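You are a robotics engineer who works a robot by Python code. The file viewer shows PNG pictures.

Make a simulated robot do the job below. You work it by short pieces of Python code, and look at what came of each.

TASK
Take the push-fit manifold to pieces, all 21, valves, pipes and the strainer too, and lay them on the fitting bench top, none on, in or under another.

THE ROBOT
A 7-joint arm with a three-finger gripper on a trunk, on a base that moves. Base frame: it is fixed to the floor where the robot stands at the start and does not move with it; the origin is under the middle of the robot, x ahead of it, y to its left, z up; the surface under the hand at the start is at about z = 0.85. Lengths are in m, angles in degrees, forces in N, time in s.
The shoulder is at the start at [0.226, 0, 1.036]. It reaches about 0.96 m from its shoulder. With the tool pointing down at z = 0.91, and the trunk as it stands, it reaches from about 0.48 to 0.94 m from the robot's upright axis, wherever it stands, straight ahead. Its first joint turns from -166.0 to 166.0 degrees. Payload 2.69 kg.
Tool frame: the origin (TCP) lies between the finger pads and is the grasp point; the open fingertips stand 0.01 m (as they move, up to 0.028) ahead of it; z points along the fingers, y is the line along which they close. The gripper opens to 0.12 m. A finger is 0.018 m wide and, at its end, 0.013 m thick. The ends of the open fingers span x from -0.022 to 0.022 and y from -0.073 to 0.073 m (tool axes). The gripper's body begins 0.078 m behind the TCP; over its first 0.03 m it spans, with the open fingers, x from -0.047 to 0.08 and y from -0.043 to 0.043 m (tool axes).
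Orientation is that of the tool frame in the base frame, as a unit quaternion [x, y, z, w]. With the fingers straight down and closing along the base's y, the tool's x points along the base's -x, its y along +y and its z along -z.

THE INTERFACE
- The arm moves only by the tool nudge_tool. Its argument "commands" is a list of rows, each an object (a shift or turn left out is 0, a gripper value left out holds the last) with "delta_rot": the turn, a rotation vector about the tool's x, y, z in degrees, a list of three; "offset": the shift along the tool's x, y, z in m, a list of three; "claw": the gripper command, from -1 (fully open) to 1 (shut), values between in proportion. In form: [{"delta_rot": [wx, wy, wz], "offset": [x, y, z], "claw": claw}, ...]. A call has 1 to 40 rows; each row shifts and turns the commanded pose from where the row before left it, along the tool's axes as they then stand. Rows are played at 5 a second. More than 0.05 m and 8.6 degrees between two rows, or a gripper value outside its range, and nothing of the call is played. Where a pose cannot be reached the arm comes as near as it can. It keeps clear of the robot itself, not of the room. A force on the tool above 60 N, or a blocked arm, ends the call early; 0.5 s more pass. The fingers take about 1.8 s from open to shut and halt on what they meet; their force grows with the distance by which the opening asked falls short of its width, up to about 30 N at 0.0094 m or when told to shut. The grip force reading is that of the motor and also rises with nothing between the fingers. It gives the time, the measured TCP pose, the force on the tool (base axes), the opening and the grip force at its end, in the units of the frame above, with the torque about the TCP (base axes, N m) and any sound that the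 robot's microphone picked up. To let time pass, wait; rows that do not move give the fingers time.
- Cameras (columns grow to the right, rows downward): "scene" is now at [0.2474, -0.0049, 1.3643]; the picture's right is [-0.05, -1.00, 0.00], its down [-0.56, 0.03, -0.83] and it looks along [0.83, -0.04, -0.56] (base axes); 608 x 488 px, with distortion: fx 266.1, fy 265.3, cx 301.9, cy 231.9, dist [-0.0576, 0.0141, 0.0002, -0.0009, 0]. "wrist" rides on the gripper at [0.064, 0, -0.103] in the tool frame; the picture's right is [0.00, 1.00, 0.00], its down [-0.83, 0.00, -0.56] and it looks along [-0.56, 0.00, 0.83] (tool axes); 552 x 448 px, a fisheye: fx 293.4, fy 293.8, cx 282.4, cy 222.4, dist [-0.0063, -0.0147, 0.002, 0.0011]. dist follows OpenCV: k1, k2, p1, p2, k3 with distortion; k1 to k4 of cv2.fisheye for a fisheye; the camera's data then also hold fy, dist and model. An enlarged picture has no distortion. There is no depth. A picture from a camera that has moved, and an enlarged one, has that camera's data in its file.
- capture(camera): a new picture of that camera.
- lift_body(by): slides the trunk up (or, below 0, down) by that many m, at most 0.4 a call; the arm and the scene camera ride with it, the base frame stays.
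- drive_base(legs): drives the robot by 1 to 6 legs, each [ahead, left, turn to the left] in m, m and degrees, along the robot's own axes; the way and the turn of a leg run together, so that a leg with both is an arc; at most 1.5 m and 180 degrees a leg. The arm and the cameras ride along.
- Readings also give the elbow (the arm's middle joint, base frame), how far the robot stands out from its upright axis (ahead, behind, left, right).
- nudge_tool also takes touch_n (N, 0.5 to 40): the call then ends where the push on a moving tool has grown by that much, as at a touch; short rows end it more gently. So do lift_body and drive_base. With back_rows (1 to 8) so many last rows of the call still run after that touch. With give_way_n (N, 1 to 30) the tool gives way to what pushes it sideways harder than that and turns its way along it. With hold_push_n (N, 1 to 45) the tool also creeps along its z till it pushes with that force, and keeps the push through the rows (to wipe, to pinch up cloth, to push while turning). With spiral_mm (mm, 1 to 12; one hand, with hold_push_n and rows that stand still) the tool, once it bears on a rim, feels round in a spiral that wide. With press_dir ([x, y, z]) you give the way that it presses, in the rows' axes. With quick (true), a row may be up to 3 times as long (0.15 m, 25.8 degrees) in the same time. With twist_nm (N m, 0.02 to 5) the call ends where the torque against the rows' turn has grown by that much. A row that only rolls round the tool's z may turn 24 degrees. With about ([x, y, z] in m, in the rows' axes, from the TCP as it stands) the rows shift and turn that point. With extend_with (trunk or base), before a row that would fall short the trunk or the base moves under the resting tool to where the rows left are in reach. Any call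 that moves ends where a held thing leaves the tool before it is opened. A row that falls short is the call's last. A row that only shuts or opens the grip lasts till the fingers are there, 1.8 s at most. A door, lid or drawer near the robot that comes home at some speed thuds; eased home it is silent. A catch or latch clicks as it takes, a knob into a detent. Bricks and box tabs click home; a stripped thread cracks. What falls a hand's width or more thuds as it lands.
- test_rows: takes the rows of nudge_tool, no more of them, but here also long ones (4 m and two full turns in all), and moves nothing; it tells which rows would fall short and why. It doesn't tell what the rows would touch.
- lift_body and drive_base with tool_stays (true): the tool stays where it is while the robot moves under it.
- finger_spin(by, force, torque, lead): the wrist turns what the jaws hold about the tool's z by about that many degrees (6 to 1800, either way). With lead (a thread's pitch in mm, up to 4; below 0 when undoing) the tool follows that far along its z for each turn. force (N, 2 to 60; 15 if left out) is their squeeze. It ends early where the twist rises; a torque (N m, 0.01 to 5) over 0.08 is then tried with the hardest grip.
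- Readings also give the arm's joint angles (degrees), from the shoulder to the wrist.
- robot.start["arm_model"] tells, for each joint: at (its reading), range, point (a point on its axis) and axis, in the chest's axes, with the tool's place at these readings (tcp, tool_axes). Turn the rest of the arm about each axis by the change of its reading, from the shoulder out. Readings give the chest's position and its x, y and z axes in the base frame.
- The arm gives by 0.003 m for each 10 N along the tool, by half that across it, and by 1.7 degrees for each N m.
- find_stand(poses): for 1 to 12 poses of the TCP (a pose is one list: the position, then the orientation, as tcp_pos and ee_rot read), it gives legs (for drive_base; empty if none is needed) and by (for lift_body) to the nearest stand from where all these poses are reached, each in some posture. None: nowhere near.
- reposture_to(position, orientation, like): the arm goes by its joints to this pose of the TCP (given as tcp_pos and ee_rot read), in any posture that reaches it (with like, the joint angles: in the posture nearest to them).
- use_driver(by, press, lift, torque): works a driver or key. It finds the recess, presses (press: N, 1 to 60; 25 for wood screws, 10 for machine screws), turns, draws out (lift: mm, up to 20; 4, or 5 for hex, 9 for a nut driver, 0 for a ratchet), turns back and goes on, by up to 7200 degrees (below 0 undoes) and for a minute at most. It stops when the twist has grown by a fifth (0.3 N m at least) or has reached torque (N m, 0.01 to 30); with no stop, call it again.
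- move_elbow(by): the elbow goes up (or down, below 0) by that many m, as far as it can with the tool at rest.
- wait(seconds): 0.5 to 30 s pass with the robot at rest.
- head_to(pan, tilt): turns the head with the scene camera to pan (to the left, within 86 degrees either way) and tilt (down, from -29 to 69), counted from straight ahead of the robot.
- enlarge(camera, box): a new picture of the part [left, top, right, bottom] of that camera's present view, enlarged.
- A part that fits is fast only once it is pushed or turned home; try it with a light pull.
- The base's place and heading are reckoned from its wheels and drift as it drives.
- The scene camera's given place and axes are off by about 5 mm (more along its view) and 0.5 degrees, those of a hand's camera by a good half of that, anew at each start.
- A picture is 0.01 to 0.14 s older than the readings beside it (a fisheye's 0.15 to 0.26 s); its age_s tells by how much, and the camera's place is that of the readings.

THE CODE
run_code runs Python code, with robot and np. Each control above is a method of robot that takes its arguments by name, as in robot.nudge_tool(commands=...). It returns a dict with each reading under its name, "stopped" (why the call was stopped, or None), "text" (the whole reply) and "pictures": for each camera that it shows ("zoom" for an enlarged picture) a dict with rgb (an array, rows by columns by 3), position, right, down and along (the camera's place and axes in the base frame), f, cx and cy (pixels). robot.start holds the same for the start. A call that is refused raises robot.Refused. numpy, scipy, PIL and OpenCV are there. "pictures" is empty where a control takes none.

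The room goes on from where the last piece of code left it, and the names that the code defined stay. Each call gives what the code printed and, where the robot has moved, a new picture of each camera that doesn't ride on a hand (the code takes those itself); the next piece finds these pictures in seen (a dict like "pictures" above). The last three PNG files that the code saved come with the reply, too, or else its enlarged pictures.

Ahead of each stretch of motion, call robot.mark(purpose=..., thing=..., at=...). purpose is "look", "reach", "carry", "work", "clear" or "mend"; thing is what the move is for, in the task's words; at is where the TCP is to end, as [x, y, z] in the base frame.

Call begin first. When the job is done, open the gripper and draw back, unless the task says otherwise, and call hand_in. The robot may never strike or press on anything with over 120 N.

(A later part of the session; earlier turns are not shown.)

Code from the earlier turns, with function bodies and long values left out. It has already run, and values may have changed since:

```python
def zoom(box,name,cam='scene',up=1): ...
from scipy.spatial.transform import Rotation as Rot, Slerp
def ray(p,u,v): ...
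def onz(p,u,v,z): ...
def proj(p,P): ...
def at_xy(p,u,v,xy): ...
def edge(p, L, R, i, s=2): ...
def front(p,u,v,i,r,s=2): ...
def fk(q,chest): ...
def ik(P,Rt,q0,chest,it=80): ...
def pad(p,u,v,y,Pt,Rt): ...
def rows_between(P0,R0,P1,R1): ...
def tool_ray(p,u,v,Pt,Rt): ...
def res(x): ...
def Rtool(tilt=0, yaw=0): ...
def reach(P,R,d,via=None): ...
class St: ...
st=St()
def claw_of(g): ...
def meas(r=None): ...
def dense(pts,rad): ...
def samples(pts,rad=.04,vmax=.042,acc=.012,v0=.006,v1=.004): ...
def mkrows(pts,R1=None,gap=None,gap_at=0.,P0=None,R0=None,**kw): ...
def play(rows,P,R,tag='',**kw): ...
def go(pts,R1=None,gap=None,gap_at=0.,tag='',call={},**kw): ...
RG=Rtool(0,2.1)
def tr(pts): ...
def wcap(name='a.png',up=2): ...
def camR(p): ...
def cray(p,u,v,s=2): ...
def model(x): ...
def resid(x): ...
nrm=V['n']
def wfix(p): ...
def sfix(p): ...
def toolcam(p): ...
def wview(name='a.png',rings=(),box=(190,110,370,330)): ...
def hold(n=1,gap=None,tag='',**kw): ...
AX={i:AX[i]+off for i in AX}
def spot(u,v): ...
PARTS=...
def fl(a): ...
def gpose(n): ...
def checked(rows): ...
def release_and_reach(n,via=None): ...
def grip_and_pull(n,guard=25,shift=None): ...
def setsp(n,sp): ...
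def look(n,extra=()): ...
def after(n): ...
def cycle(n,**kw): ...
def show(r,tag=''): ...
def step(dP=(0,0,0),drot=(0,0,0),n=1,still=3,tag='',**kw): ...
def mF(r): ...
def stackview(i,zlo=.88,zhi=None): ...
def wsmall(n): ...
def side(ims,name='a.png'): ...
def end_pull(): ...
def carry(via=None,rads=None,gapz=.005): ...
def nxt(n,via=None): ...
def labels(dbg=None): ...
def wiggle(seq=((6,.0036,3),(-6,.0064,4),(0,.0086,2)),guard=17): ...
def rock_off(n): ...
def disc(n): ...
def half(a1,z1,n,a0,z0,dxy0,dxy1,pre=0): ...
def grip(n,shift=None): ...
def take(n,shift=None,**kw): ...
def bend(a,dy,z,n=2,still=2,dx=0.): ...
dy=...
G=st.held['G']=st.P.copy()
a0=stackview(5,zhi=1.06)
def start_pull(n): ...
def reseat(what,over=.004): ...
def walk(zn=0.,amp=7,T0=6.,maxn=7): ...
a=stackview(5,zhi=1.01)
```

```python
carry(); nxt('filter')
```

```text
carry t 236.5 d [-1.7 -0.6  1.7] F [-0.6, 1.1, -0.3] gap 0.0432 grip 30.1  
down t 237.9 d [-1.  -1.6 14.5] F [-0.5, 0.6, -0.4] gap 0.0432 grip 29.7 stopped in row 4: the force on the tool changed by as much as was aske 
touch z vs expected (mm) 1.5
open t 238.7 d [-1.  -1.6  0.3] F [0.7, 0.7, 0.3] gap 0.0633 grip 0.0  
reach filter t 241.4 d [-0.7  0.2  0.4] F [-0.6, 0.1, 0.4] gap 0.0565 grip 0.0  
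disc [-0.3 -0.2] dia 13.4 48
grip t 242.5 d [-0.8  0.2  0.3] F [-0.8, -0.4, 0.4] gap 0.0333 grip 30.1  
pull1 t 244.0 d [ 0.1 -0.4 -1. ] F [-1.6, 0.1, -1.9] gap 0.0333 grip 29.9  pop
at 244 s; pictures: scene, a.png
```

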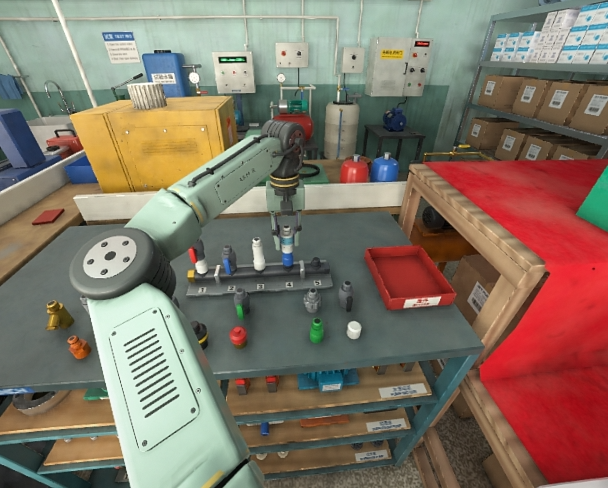

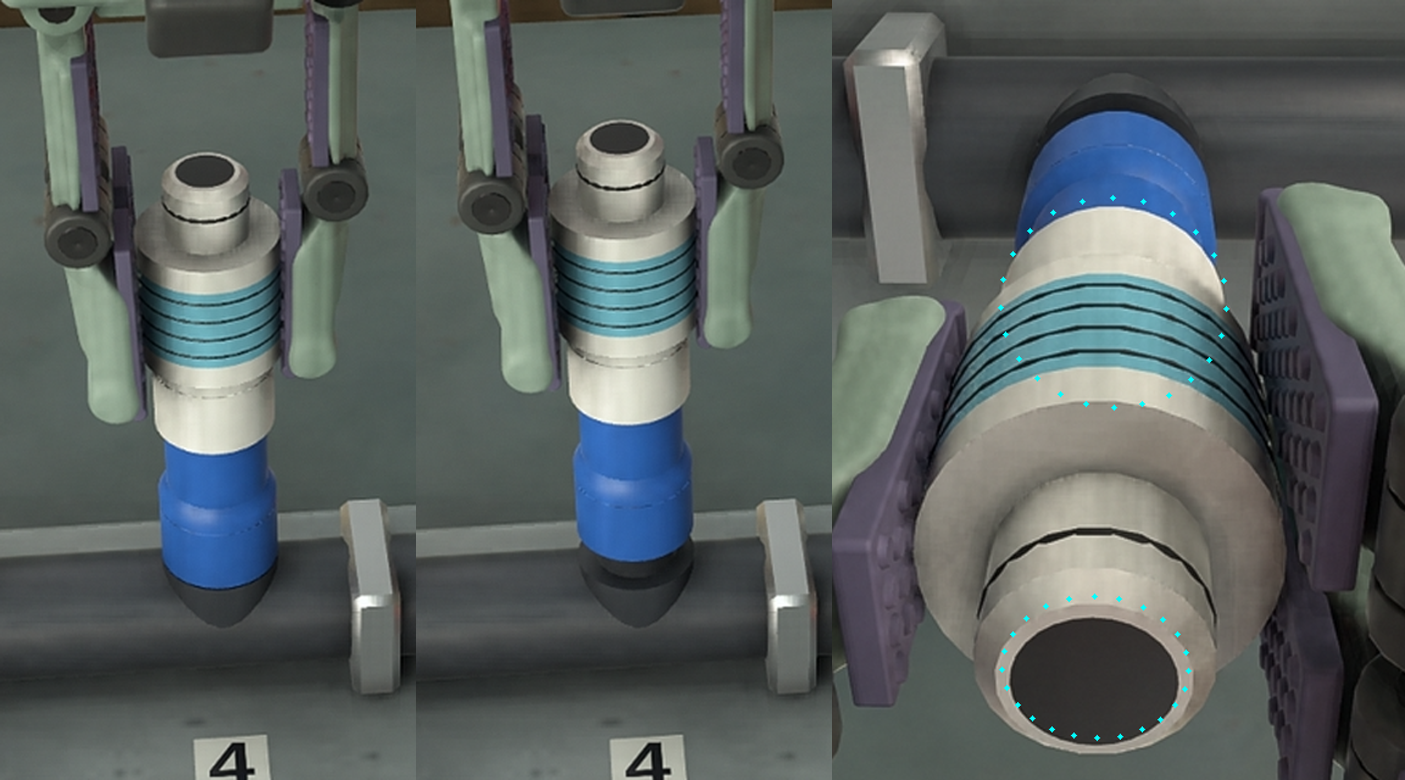

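```python
reseat('filter with the blue pipe'); G=st.held['G']; a0=stackview(4,zhi=1.01)
def bend(a,dy,z,n=2,still=2,dx=0.,d=.045,ds=(.045,.087)):
    Q=Rot.from_rotvec(np.r_[nrm,0]*np.radians(a)).as_matrix()
    Pn=G-[0,0,d]+Q@np.array([0,0,d])+[dx,dy,z]; Rn=Q@RG
    sl=Slerp([0,1],Rot.from_matrix([st.R,Rn])); rows=[];P,R=st.P.copy(),st.R.copy()
    for k in range(1,n+1):
        Pk=st.P+(Pn-st.P)*k/n; Rk=sl(k/n).as_matrix(); rows.append(rows_between(P,R,Pk,Rk)); P,R=Pk,Rk
    r=robot.nudge_tool(commands=rows+[dict(offset=[0,0,0])]*still); st.r=r; st.P,st.R=P,R
    F=mF(r); T=np.array(r['torque'])
    print('a',a,'dy',round(dy*1000,1),'z',round(z*1000,1),'F',F,'T',T,'Mx',np.round([T[0]-dd*F[1] for dd in ds],2),'My',np.round([T[1]+dd*F[0] for dd in ds],2),r['stopped'] or '',r.get('heard','')); return r,F,T
robot.mark(purpose='work',thing='filter',at=fl(G+[0,0,.013]))
dy=.0015; dx=0.
r,F,T=bend(3.5,dy,.002,n=3)
side([a0,stackview(4,zhi=1.01),wsmall('filter')])
```

```text
seat t 245.3 d [-1.6  0.1  4. ] F [0.8, -1.4, 8.8] gap 0.0333 grip 29.5  
Traceback (most recent call last):
  File "code66", line 1, in <module>
    reseat('filter with the blue pipe'); G=st.held['G']; a0=stackview(4,zhi=1.01)
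    ~~~~~~^^^^^^^^^^^^^^^^^^^^^^^^^^^^^
  File "code63", line 6, in reseat
    if 'snap' not in str(r.get('heard')): raise RuntimeError('no snap')
                                          ^^^^^^^^^^^^^^^^^^^^^^^^^^^^^
RuntimeError: no snap
at 245 s; pictures: scene
```

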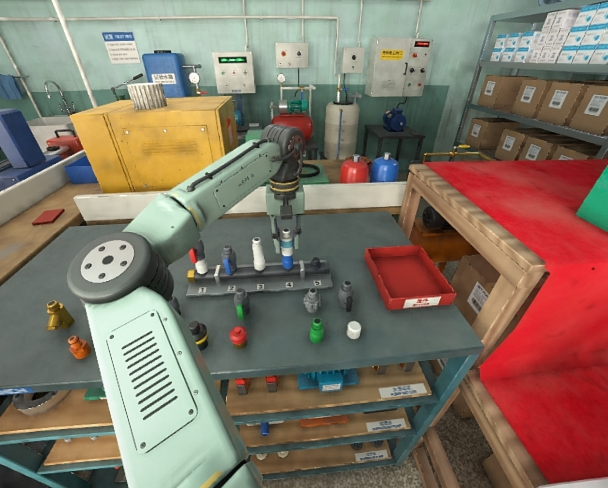

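```python
G=st.held['G']
r=play([dict(offset=[0,0,.0015])]*2,st.P-[0,0,.003],st.R,'seat')
a0=stackview(4,zhi=1.01)
def bend(a,dy,z,n=2,still=2,dx=0.,d=.045,ds=(.045,.087)):
    Q=Rot.from_rotvec(np.r_[nrm,0]*np.radians(a)).as_matrix()
    Pn=G-[0,0,d]+Q@np.array([0,0,d])+[dx,dy,z]; Rn=Q@RG
    sl=Slerp([0,1],Rot.from_matrix([st.R,Rn])); rows=[];P,R=st.P.copy(),st.R.copy()
    for k in range(1,n+1):
        Pk=st.P+(Pn-st.P)*k/n; Rk=sl(k/n).as_matrix(); rows.append(rows_between(P,R,Pk,Rk)); P,R=Pk,Rk
    r=robot.nudge_tool(commands=rows+[dict(offset=[0,0,0])]*still); st.r=r; st.P,st.R=P,R
    F=mF(r); T=np.array(r['torque'])
    print('a',a,'dy',round(dy*1000,1),'z',round(z*1000,1),'F',F,'T',T,'Mx',np.round([T[0]-dd*F[1] for dd in ds],2),'My',np.round([T[1]+dd*F[0] for dd in ds],2),r['stopped'] or '',r.get('heard','')); return r,F,T
if 'snap' in str(r.get('heard')):
    robot.mark(purpose='work',thing='filter',at=fl(G+[0,0,.013]))
    r,F,T=bend(3.5,.0015,.002,n=3)
side([a0,stackview(4,zhi=1.01),wsmall('filter')])
```

```text
seat t 245.9 d [-1.7  0.2  7. ] F [1.5, -0.3, 13.1] gap 0.0333 grip 30.1
at 246 s; pictures: scene, a.png
```

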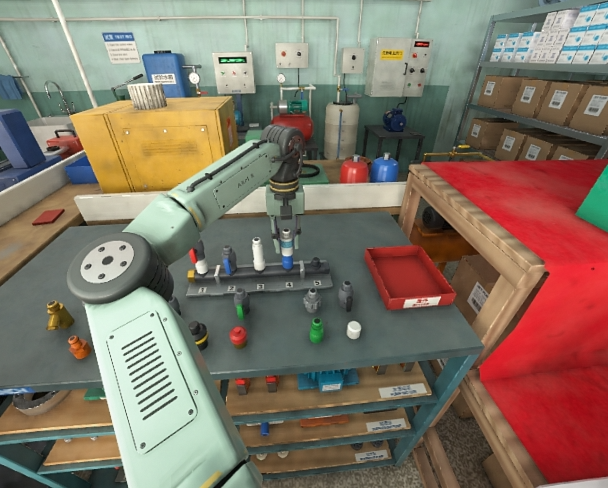

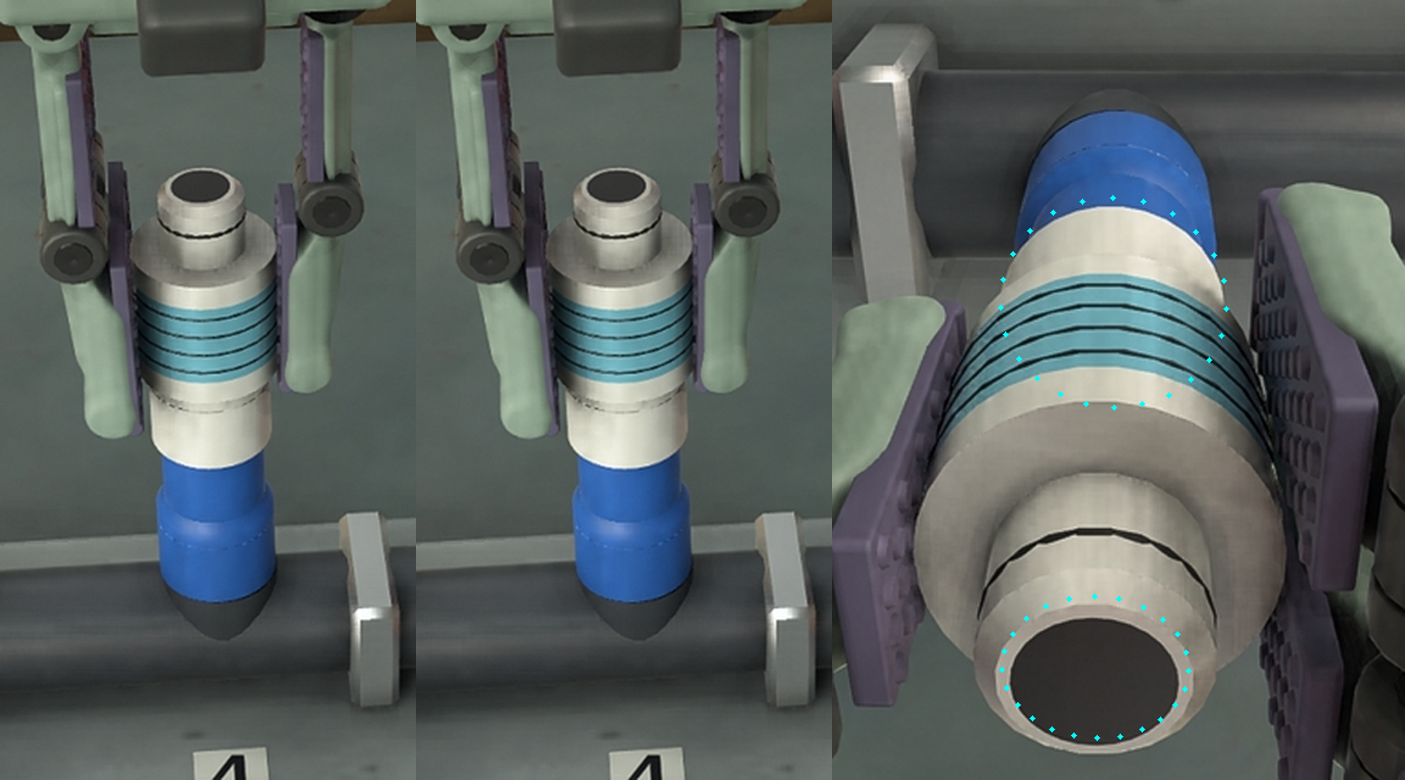

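```python
robot.mark(purpose='work',thing='filter',at=fl(G+[0,0,.013]))
r,F,T=bend(3,.0012,.002,n=4)
side([a0,stackview(4,zhi=1.01),wsmall('filter')])
```

```text
a 3 dy 1.2 z 2.0 F [ 0.6  -3.62 -2.82] T [-0.28 -0.06 -0.01] Mx [-0.12  0.03] My [-0.03 -0.01]
at 247 s; pictures: scene, a.png
```

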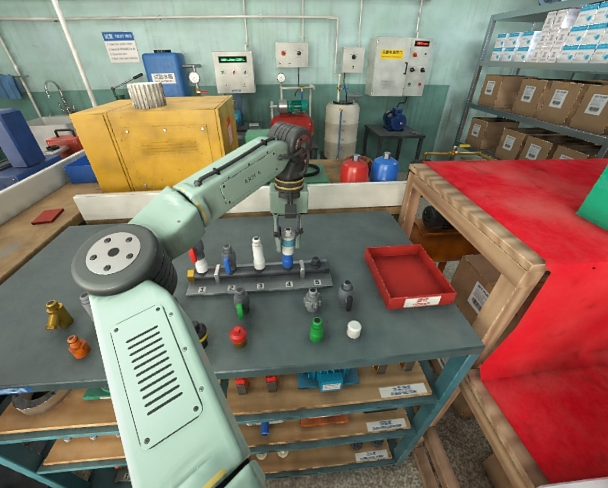

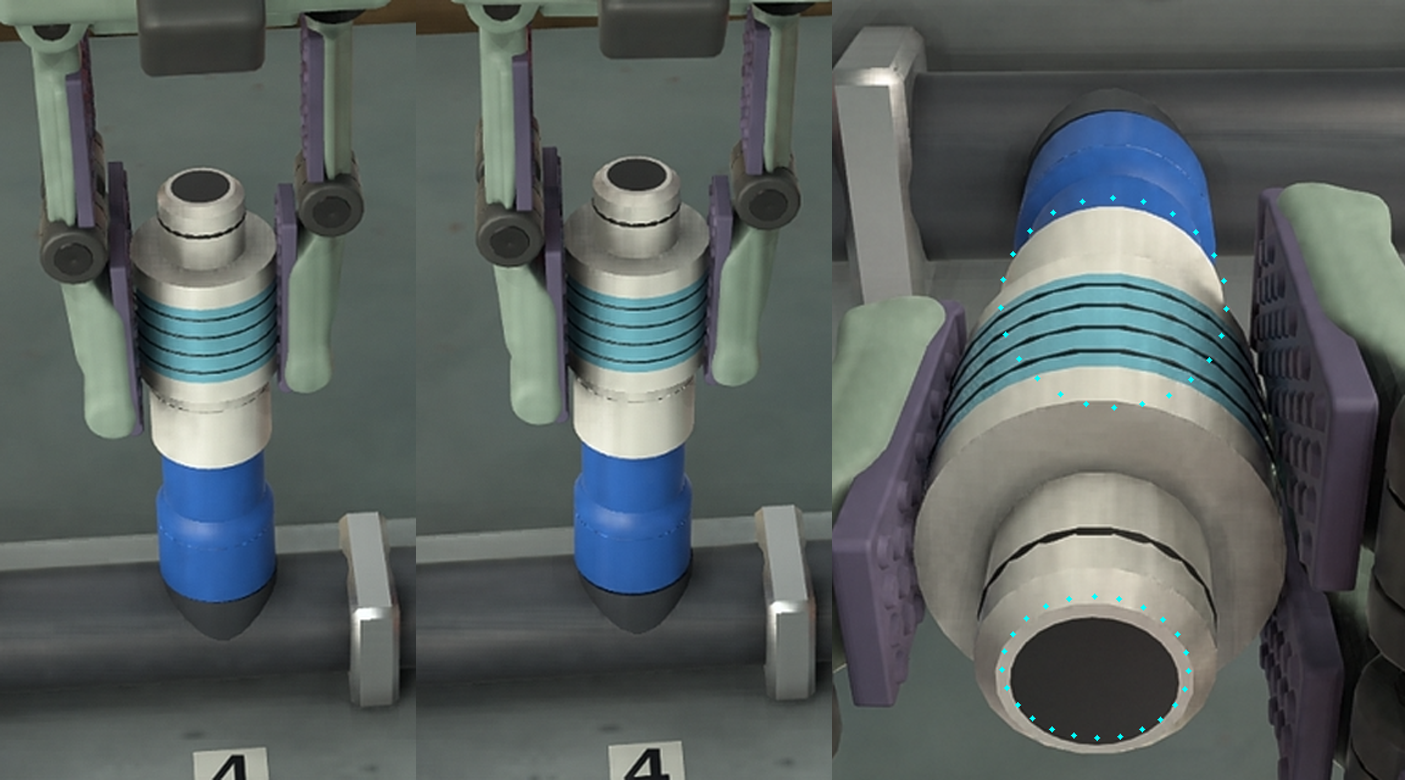

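```python
prev=2.8
for z in (.0045,.0062,.0078,.0094):
    r,F,T=bend(3,.0012,z,n=1)
    if r.get('heard') or r['stopped'] or -F[2]<prev+1.2: break
    prev=-F[2]
side([a0,stackview(4,zhi=1.01),wsmall('filter')])
```

```text
a 3 dy 1.2 z 4.5 F [-0.3  -3.71 -3.88] T [-0.32  0.   -0.02] Mx [-0.15  0.  ] My [-0.01 -0.03]
at 248 s; pictures: scene, a.png
```

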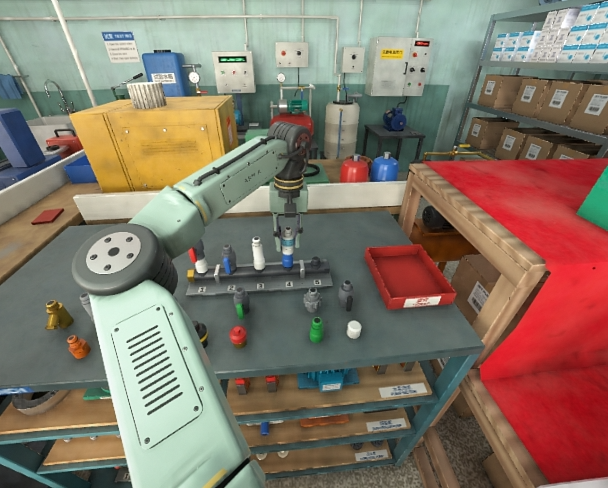

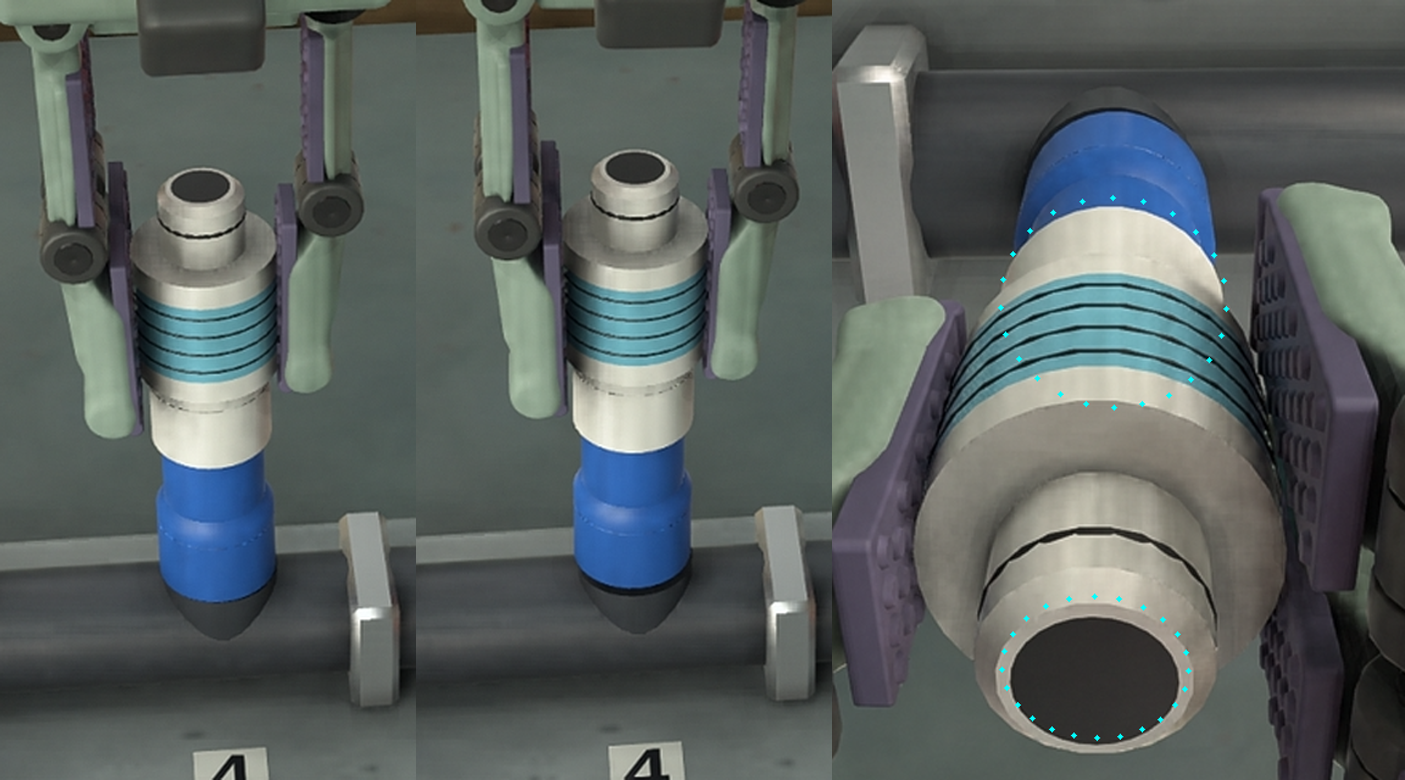

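```python
robot.mark(purpose='mend',thing='filter with the blue pipe',at=fl(G))
r,F,T=bend(0,-.0004,-.005,n=4,still=0,dx=.0004)
if not r.get('heard'):
    r,F,T=bend(0,-.0004,-.013,n=4,dx=.0004)
side([a0,stackview(4,zhi=1.01),wsmall('filter')])
```

```text
a 0 dy -0.4 z -5.0 F [1.  0.7 9.5] T [ 0.04 -0.05  0.  ] Mx [ 0.01 -0.02] My [-0.01  0.04]  
a 0 dy -0.4 z -13.0 F [ 2.19 -0.06 25.72] T [ 0.04 -0.11  0.02] Mx [0.04 0.05] My [-0.01  0.08]
at 250 s; pictures: scene, a.png
```

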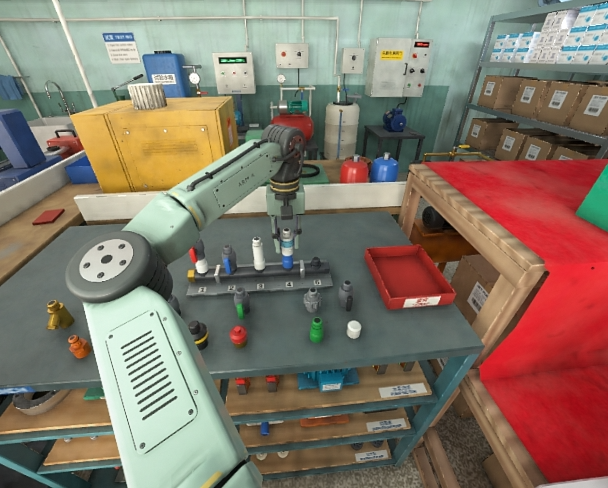

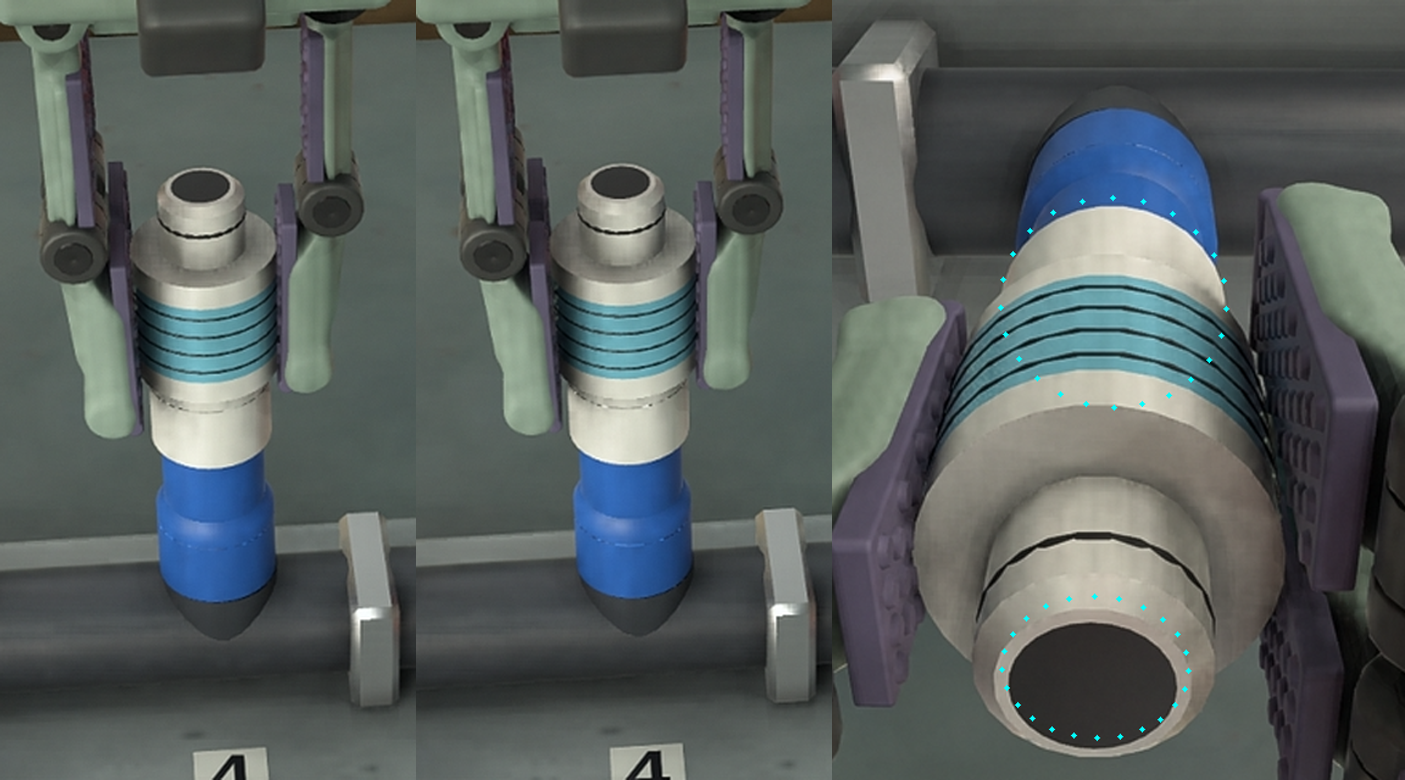

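```python
robot.mark(purpose='work',thing='filter',at=fl(G+[0,-.015,.01]))
r,F,T=bend(0,-.0004,-.002,n=2,still=0,d=.083)
for a in (7,10,12.5):
    r,F,T=bend(a,-.0004,.0008,n=3 if a==7 else 2,d=.083)
    if abs(T[0]-.087*F[1])>.27 or r['stopped']: break
side([a0,stackview(4,zhi=1.01),wsmall('filter')])
```

```text
a 0 dy -0.4 z -2.0 F [-1.3 -0.4  3.7] T [-0.06  0.05 -0.02] Mx [-0.04 -0.03] My [-0.01 -0.06]  
a 7 dy -0.4 z 0.8 F [-0.46 -0.31 -1.71] T [-0.05  0.    0.  ] Mx [-0.04 -0.02] My [-0.02 -0.04]  
a 10 dy -0.4 z 0.8 F [-0.33  2.2   1.86] T [-0.02 -0.01  0.05] Mx [-0.12 -0.21] My [-0.02 -0.04]  
a 12.5 dy -0.4 z 0.8 F [0.83 3.09 2.29] T [ 0.08 -0.06  0.  ] Mx [-0.06 -0.19] My [-0.02  0.01]
at 254 s; pictures: scene, a.png
```

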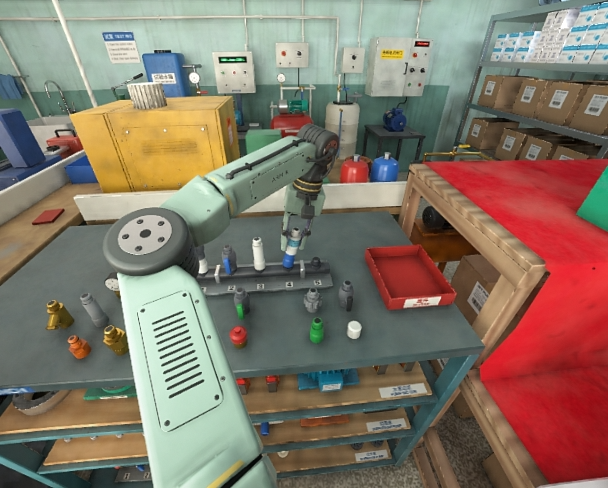

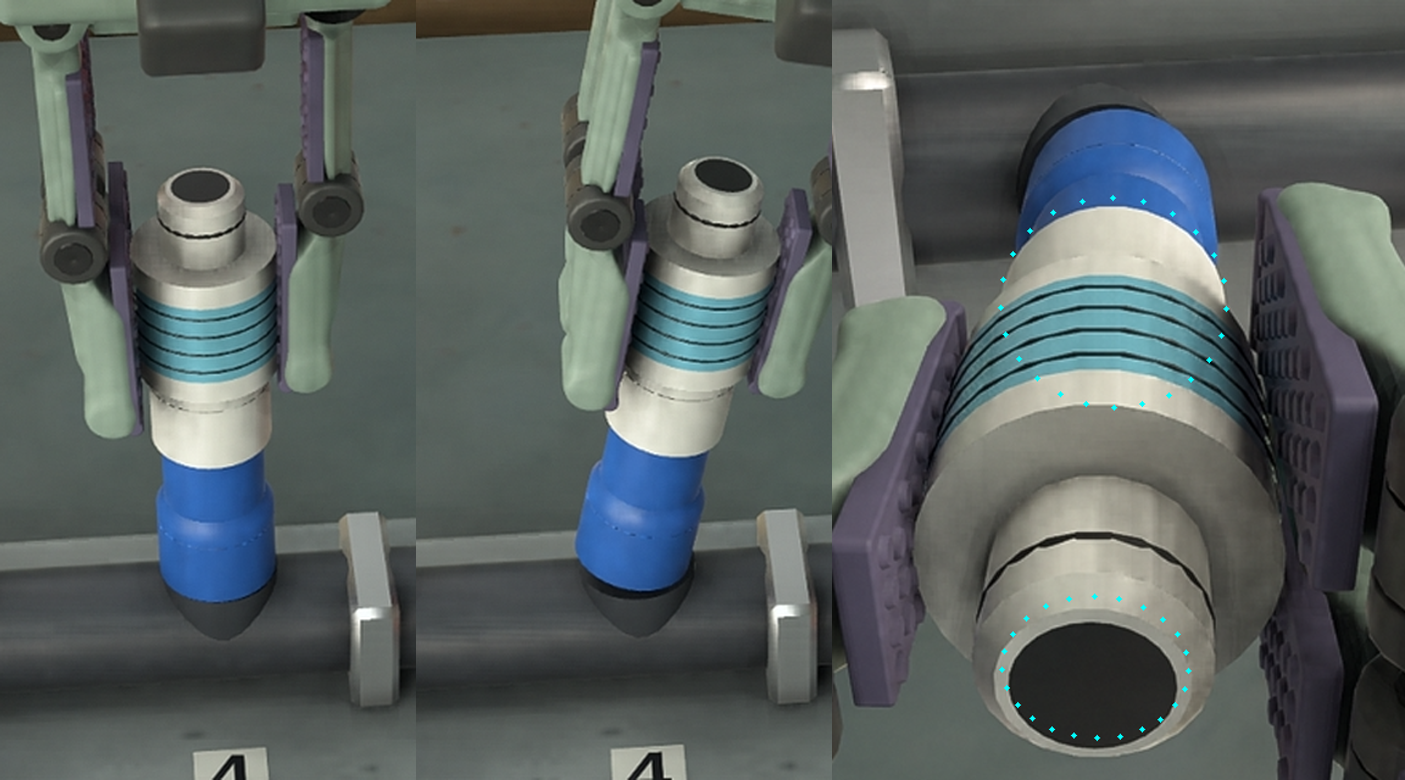

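```python
prev=-2.3
for a,z in ((14,.0045),(15,.007),(16,.0095),(16.5,.012)):
    r,F,T=bend(a,-.0004-z*.25,z,n=2 if a==14 else 1,d=.083)
    if r.get('heard') or r['stopped'] or -F[2]<prev+1.5: break
    prev=-F[2]
side([a0,stackview(4,zhi=1.01),wsmall('filter')])
```

```text
a 14 dy -1.5 z 4.5 F [ 1.33  3.84 -2.73] T [-0.04 -0.06 -0.01] Mx [-0.21 -0.37] My [-0.    0.06]  
a 15 dy -2.1 z 7.0 F [ 1.06  4.7  -7.97] T [-0.04 -0.21 -0.05] Mx [-0.25 -0.45] My [-0.16 -0.12]  
a 16 dy -2.8 z 9.5 F [ 0.67  5.58 -9.51] T [ 0.1  -0.18 -0.06] Mx [-0.15 -0.39] My [-0.15 -0.12]  
a 16.5 dy -3.4 z 12.0 F [-0.24 -0.09  0.31] T [-0.03  0.    0.  ] Mx [-0.03 -0.02] My [-0.01 -0.02]
at 257 s; pictures: scene, a.png
```

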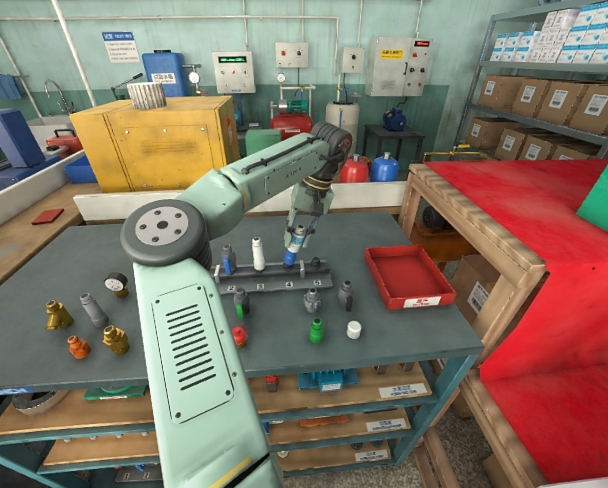

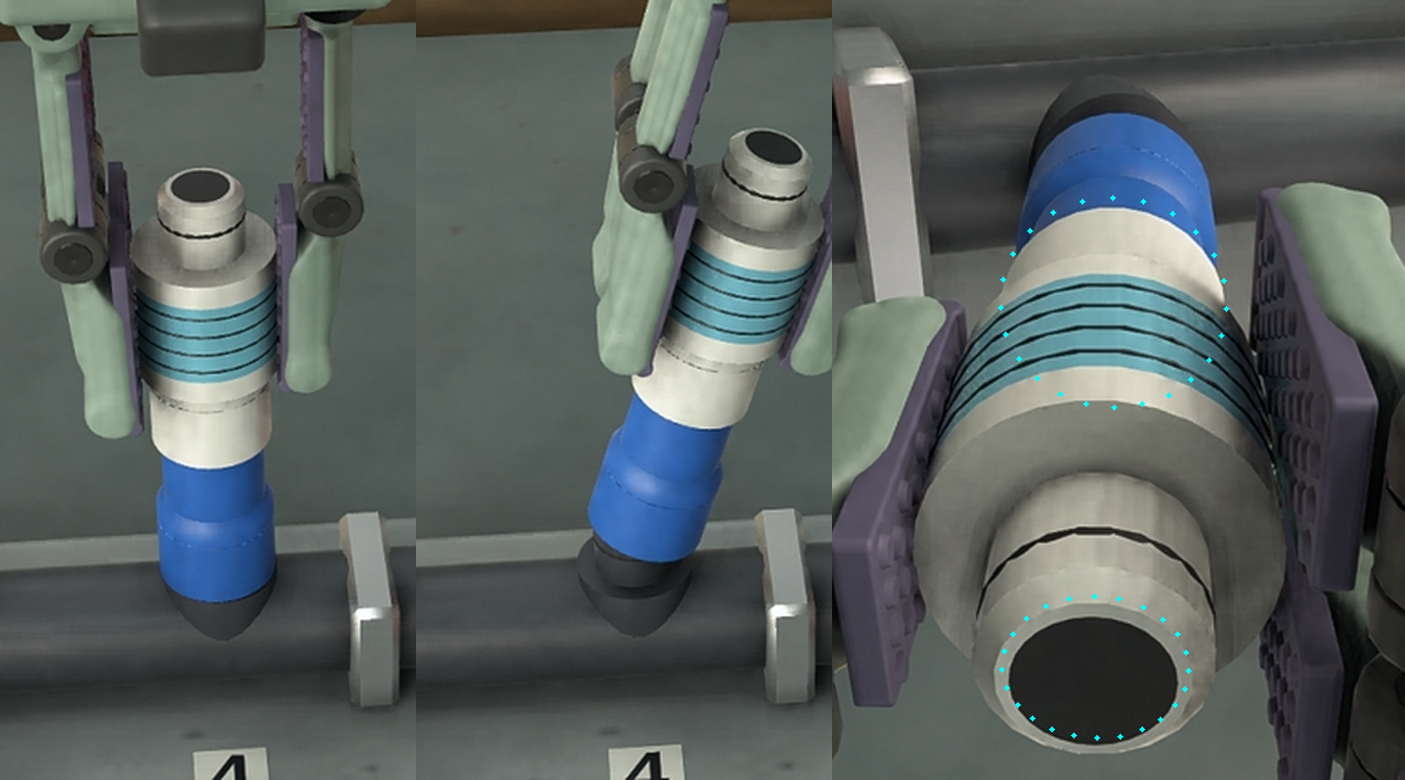

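```python
robot.mark(purpose='mend',thing='filter with the blue pipe',at=fl(G))
r,F,T=bend(0,-.0003,.0135,n=5,still=0,d=.083)
rows,P,R=mkrows([G+[0,-.0003,-.005]],vmax=.003,v0=.002,v1=.001)
r=play(rows,P,R,'seat',touch_n=24)
if r['stopped']: st.P[:2]=G[:2]
side([a0,stackview(4,zhi=1.01),wsmall('filter')])
```

```text
a 0 dy -0.3 z 13.5 F [ 0.6  0.1 -0.4] T [-0.01 -0.02 -0.04] Mx [-0.01 -0.02] My [0.01 0.03]  
seat t 260.6 d [-0.9  0.3  3.1] F [1.5, -0.5, 12.5] gap 0.0333 grip 30.0
at 261 s; pictures: scene, a.png
```

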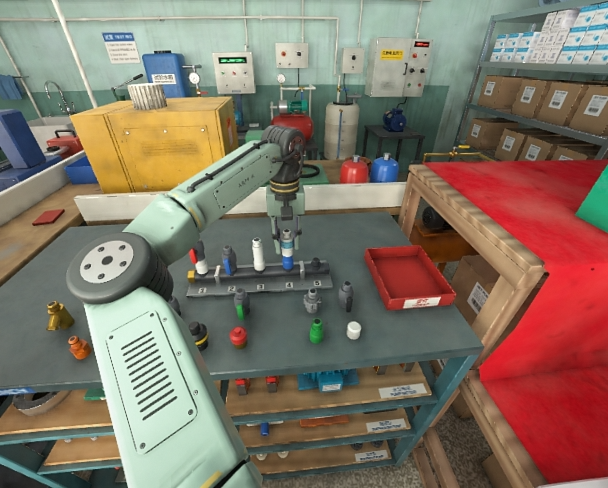

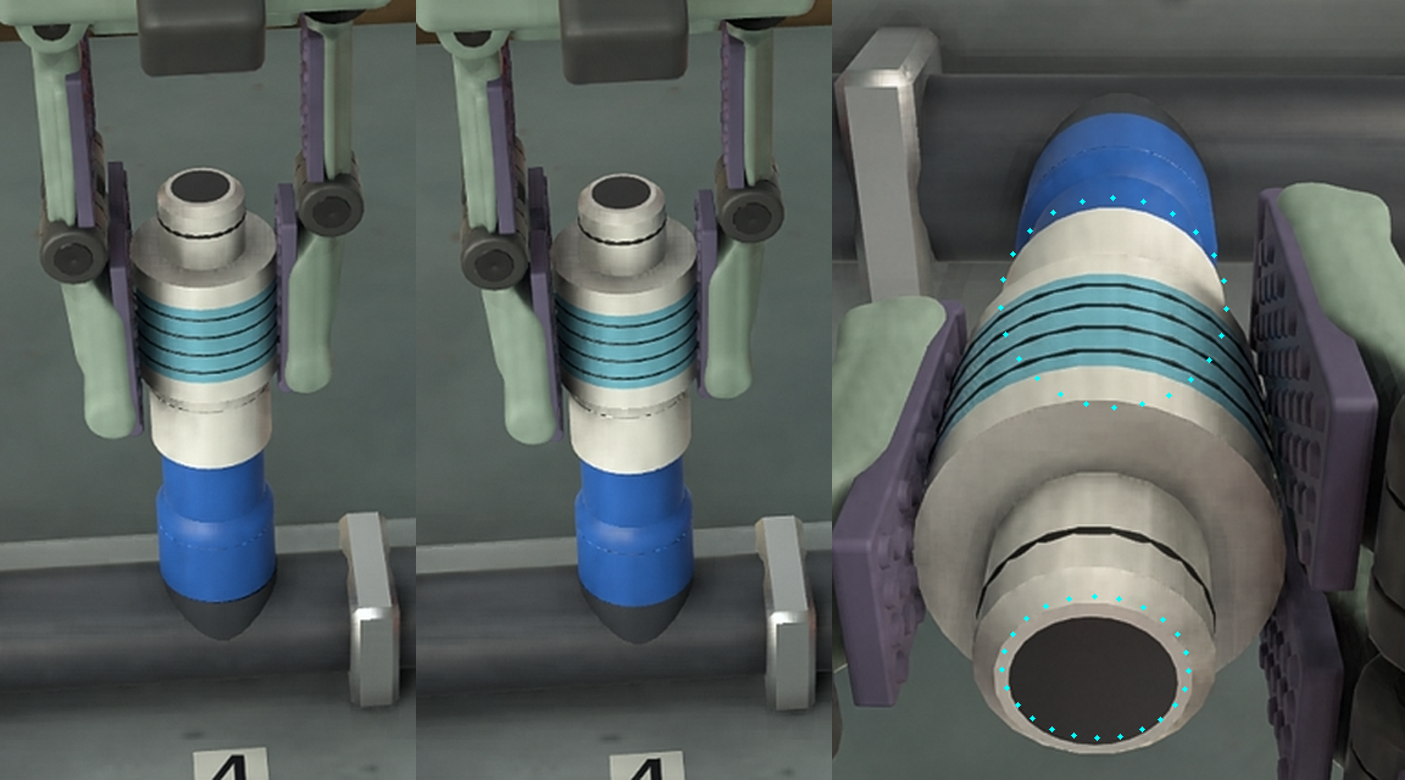

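```python
r,F,T=bend(0,-.0003,.0035,n=3)
side([a0,stackview(4,zhi=1.01),wsmall('filter')]); print(r['text'])
```

```text
a 0 dy -0.3 z 3.5 F [ 0.6  -0.76 -0.87] T [-0.03 -0.03  0.02] Mx [0.   0.04] My [-0.    0.02]  
time_s: 261.9
tcp_pos: [0.791, 0.0066, 0.984]
ee_rot: [-0.018, 1.0, -0.001, 0.0]
contact_force: [0.8, -0.9, -0.4]
mean force: [0.6, -0.76, -0.87]
torque: [-0.03, -0.03, 0.02]
finger_gap: 0.0333
grip_force: 29.6
joint angles: [-42.6, 103.9, 78.6, 80.7, -102.4, -103.0, -43.2]
elbow: [0.5063, 0.2093, 1.132]
joints allow a turn about the tool's z of: [210.0, -130.0]
trunk travel left (down, up): [-0.613, 0.001]
robot x, y, heading: [0.0, -0.0012, 0.0]
stands out: [0.843, 0.306, 0.306, 0.306]
chest position: [0.1267, 0.0004, 1.0379]
chest axes: [[1.0, 0.0, -0.0001], [0.0, 1.0, 0.0], [0.0001, 0.0, 1.0]]
head pan, tilt: [-3.1, 34.1]
at 262 s; pictures: scene, a.png
```

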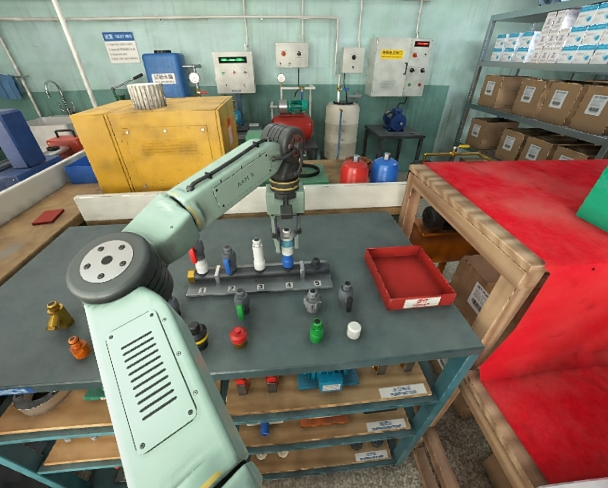

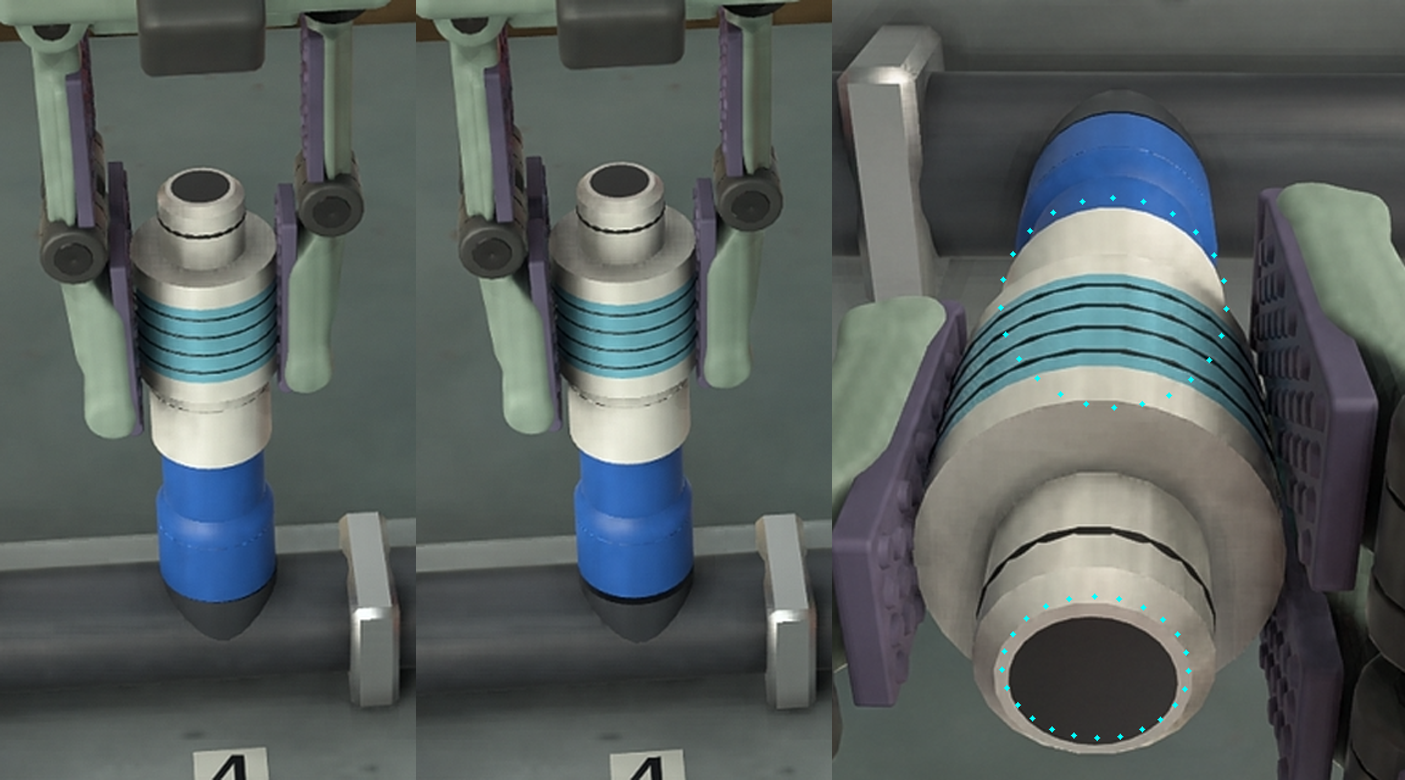

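```python
G4=G.copy(); G=G4+np.r_[AX[5]-AX[4],0]+[0,-.0003,0]
robot.mark(purpose='mend',thing='filter with the blue pipe',at=fl(G))
go([G4+[0,-.0003,.034],G+[0,0,.034],G+[0,0,.020]],rad=[.012,.012],vmax=.025,acc=.008,v0=.003,v1=.003,tag='over')
wview('b.png',rings=[(.0895,.0145),(.0895+.02,.0145),(.0895+.005,.009)],box=(220,70,340,220)); side([stackview(5,zhi=1.03)])
```

```text
over t 263.9 d [-0.7 -0.4 -0.6] F [0.1, 0.5, -0.7] gap 0.0333 grip 29.7
at 264 s; pictures: scene, b.png, a.png
```

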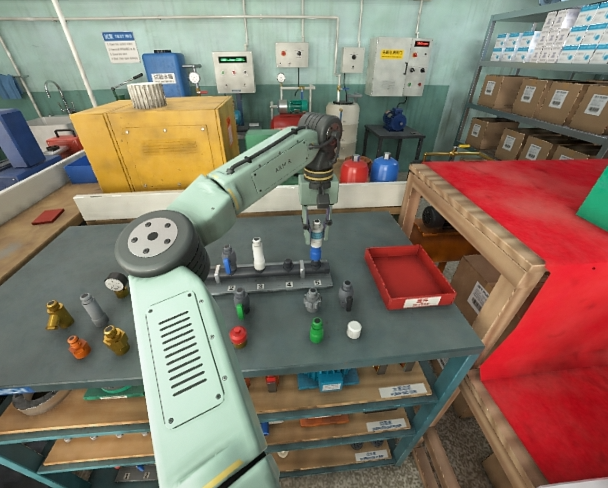

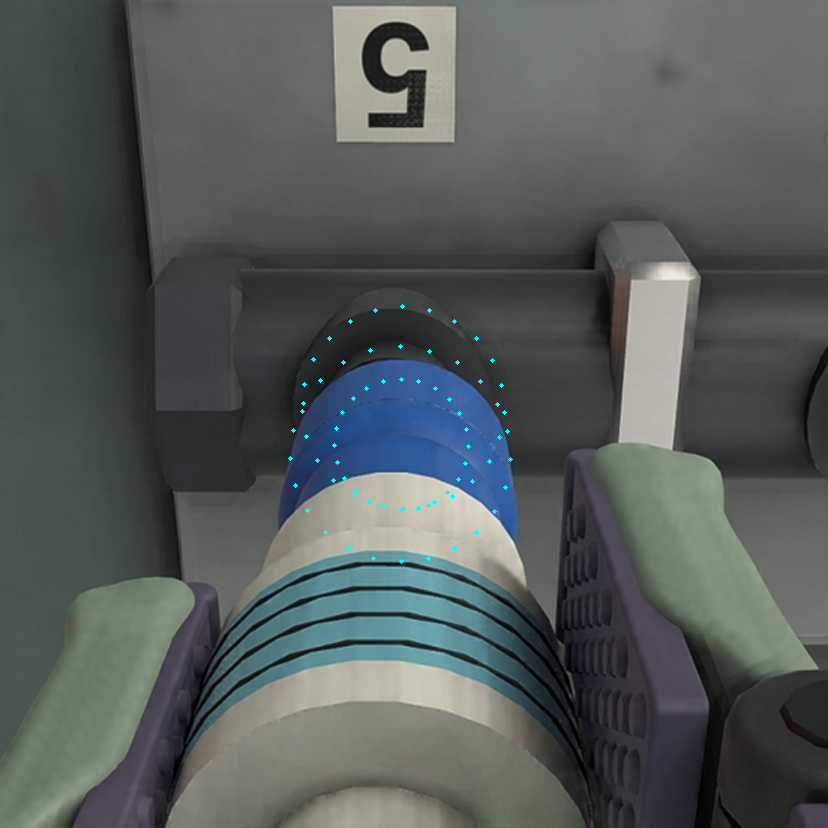

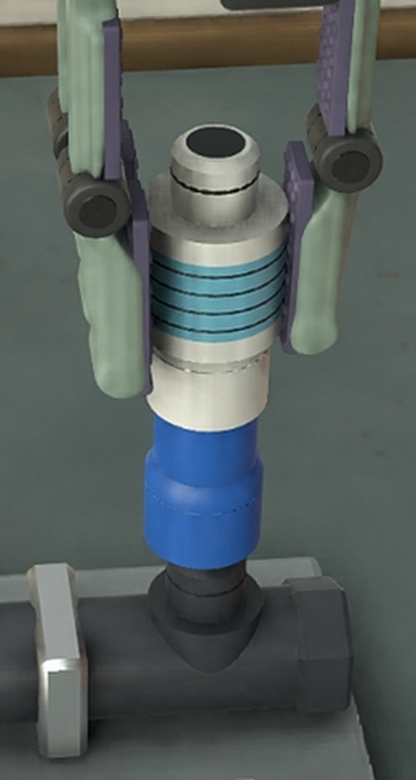

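```python
G=G+[-.0004,-.0003,0]; st.held['G']=G; st.held['i']=5
rows,P,R=mkrows([G+[0,0,-.005]],vmax=.0035,v0=.002,v1=.001)
r=play(rows,P,R,'seat',touch_n=20)
if r['stopped']: st.P[:2]=G[:2]
a0=stackview(5,zhi=1.01); side([a0,wsmall('filter')])
```

```text
seat t 265.7 d [-0.6  0.6  4. ] F [1.7, 0.6, 9.9] gap 0.0333 grip 29.8
at 266 s; pictures: scene, a.png
```

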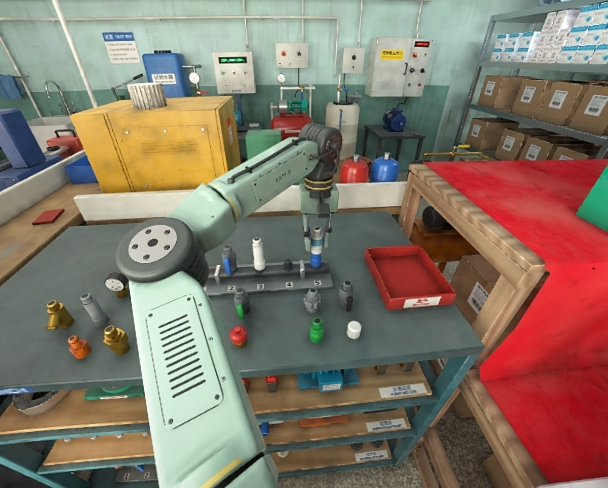

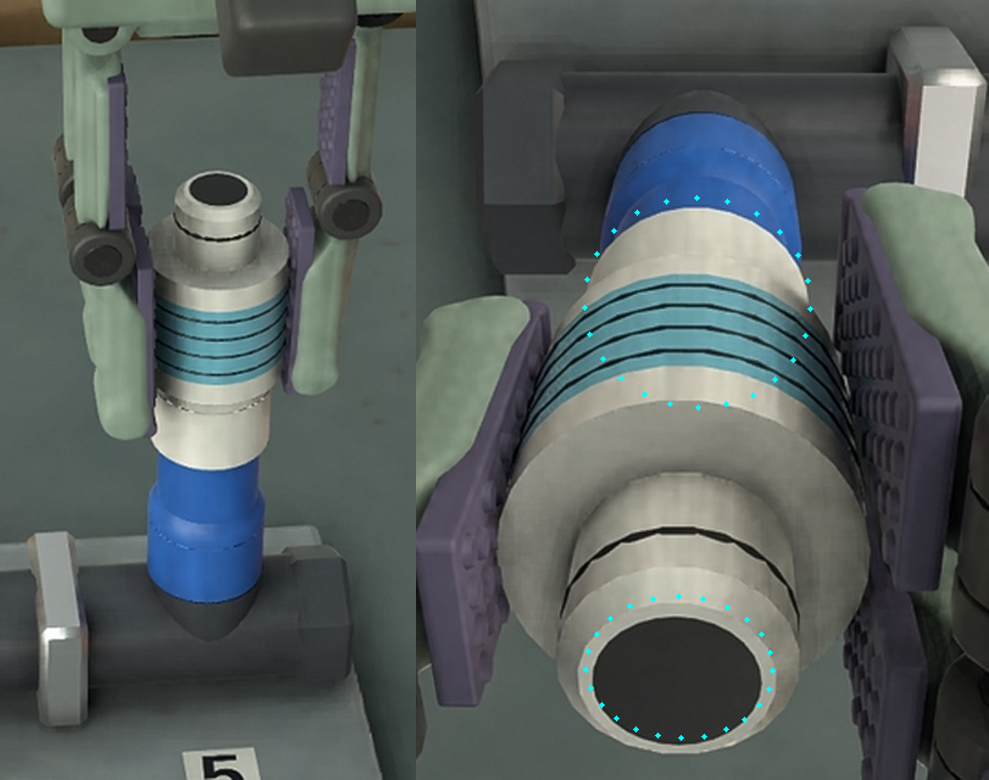

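```python
robot.mark(purpose='mend',thing='blue pipe',at=fl(G-[0,0,.05]))
play([rows_between(st.P,st.R,G,RG)],G.copy(),RG,'ease')
play([dict(claw=claw_of(.046))],st.P,st.R,'open')
rows,P,R=mkrows([G-[0,0,.0495]],vmax=.008,acc=.004,v0=.003,v1=.002)
r=play(rows,P,R,'down',touch_n=4)
if r['stopped']: st.P[:2]=G[:2]
side([stackview(5,zhi=1.03)]); wview('b.png',rings=[(.040,.0145)],box=(170,110,390,420));
```

```text
ease t 266.2 d [-0.3  0.5 -1. ] F [0.7, 0.0, 3.2] gap 0.0333 grip 29.9  
open t 266.7 d [ 0.4  1.  -2.4] F [0.6, -0.1, -0.7] gap 0.0459 grip 0.4  
down t 269.3 d [-2.   1.4 -2.6] F [0.4, -0.6, -0.2] gap 0.0459 grip 0.0
at 269 s; pictures: scene, a.png, b.png
```

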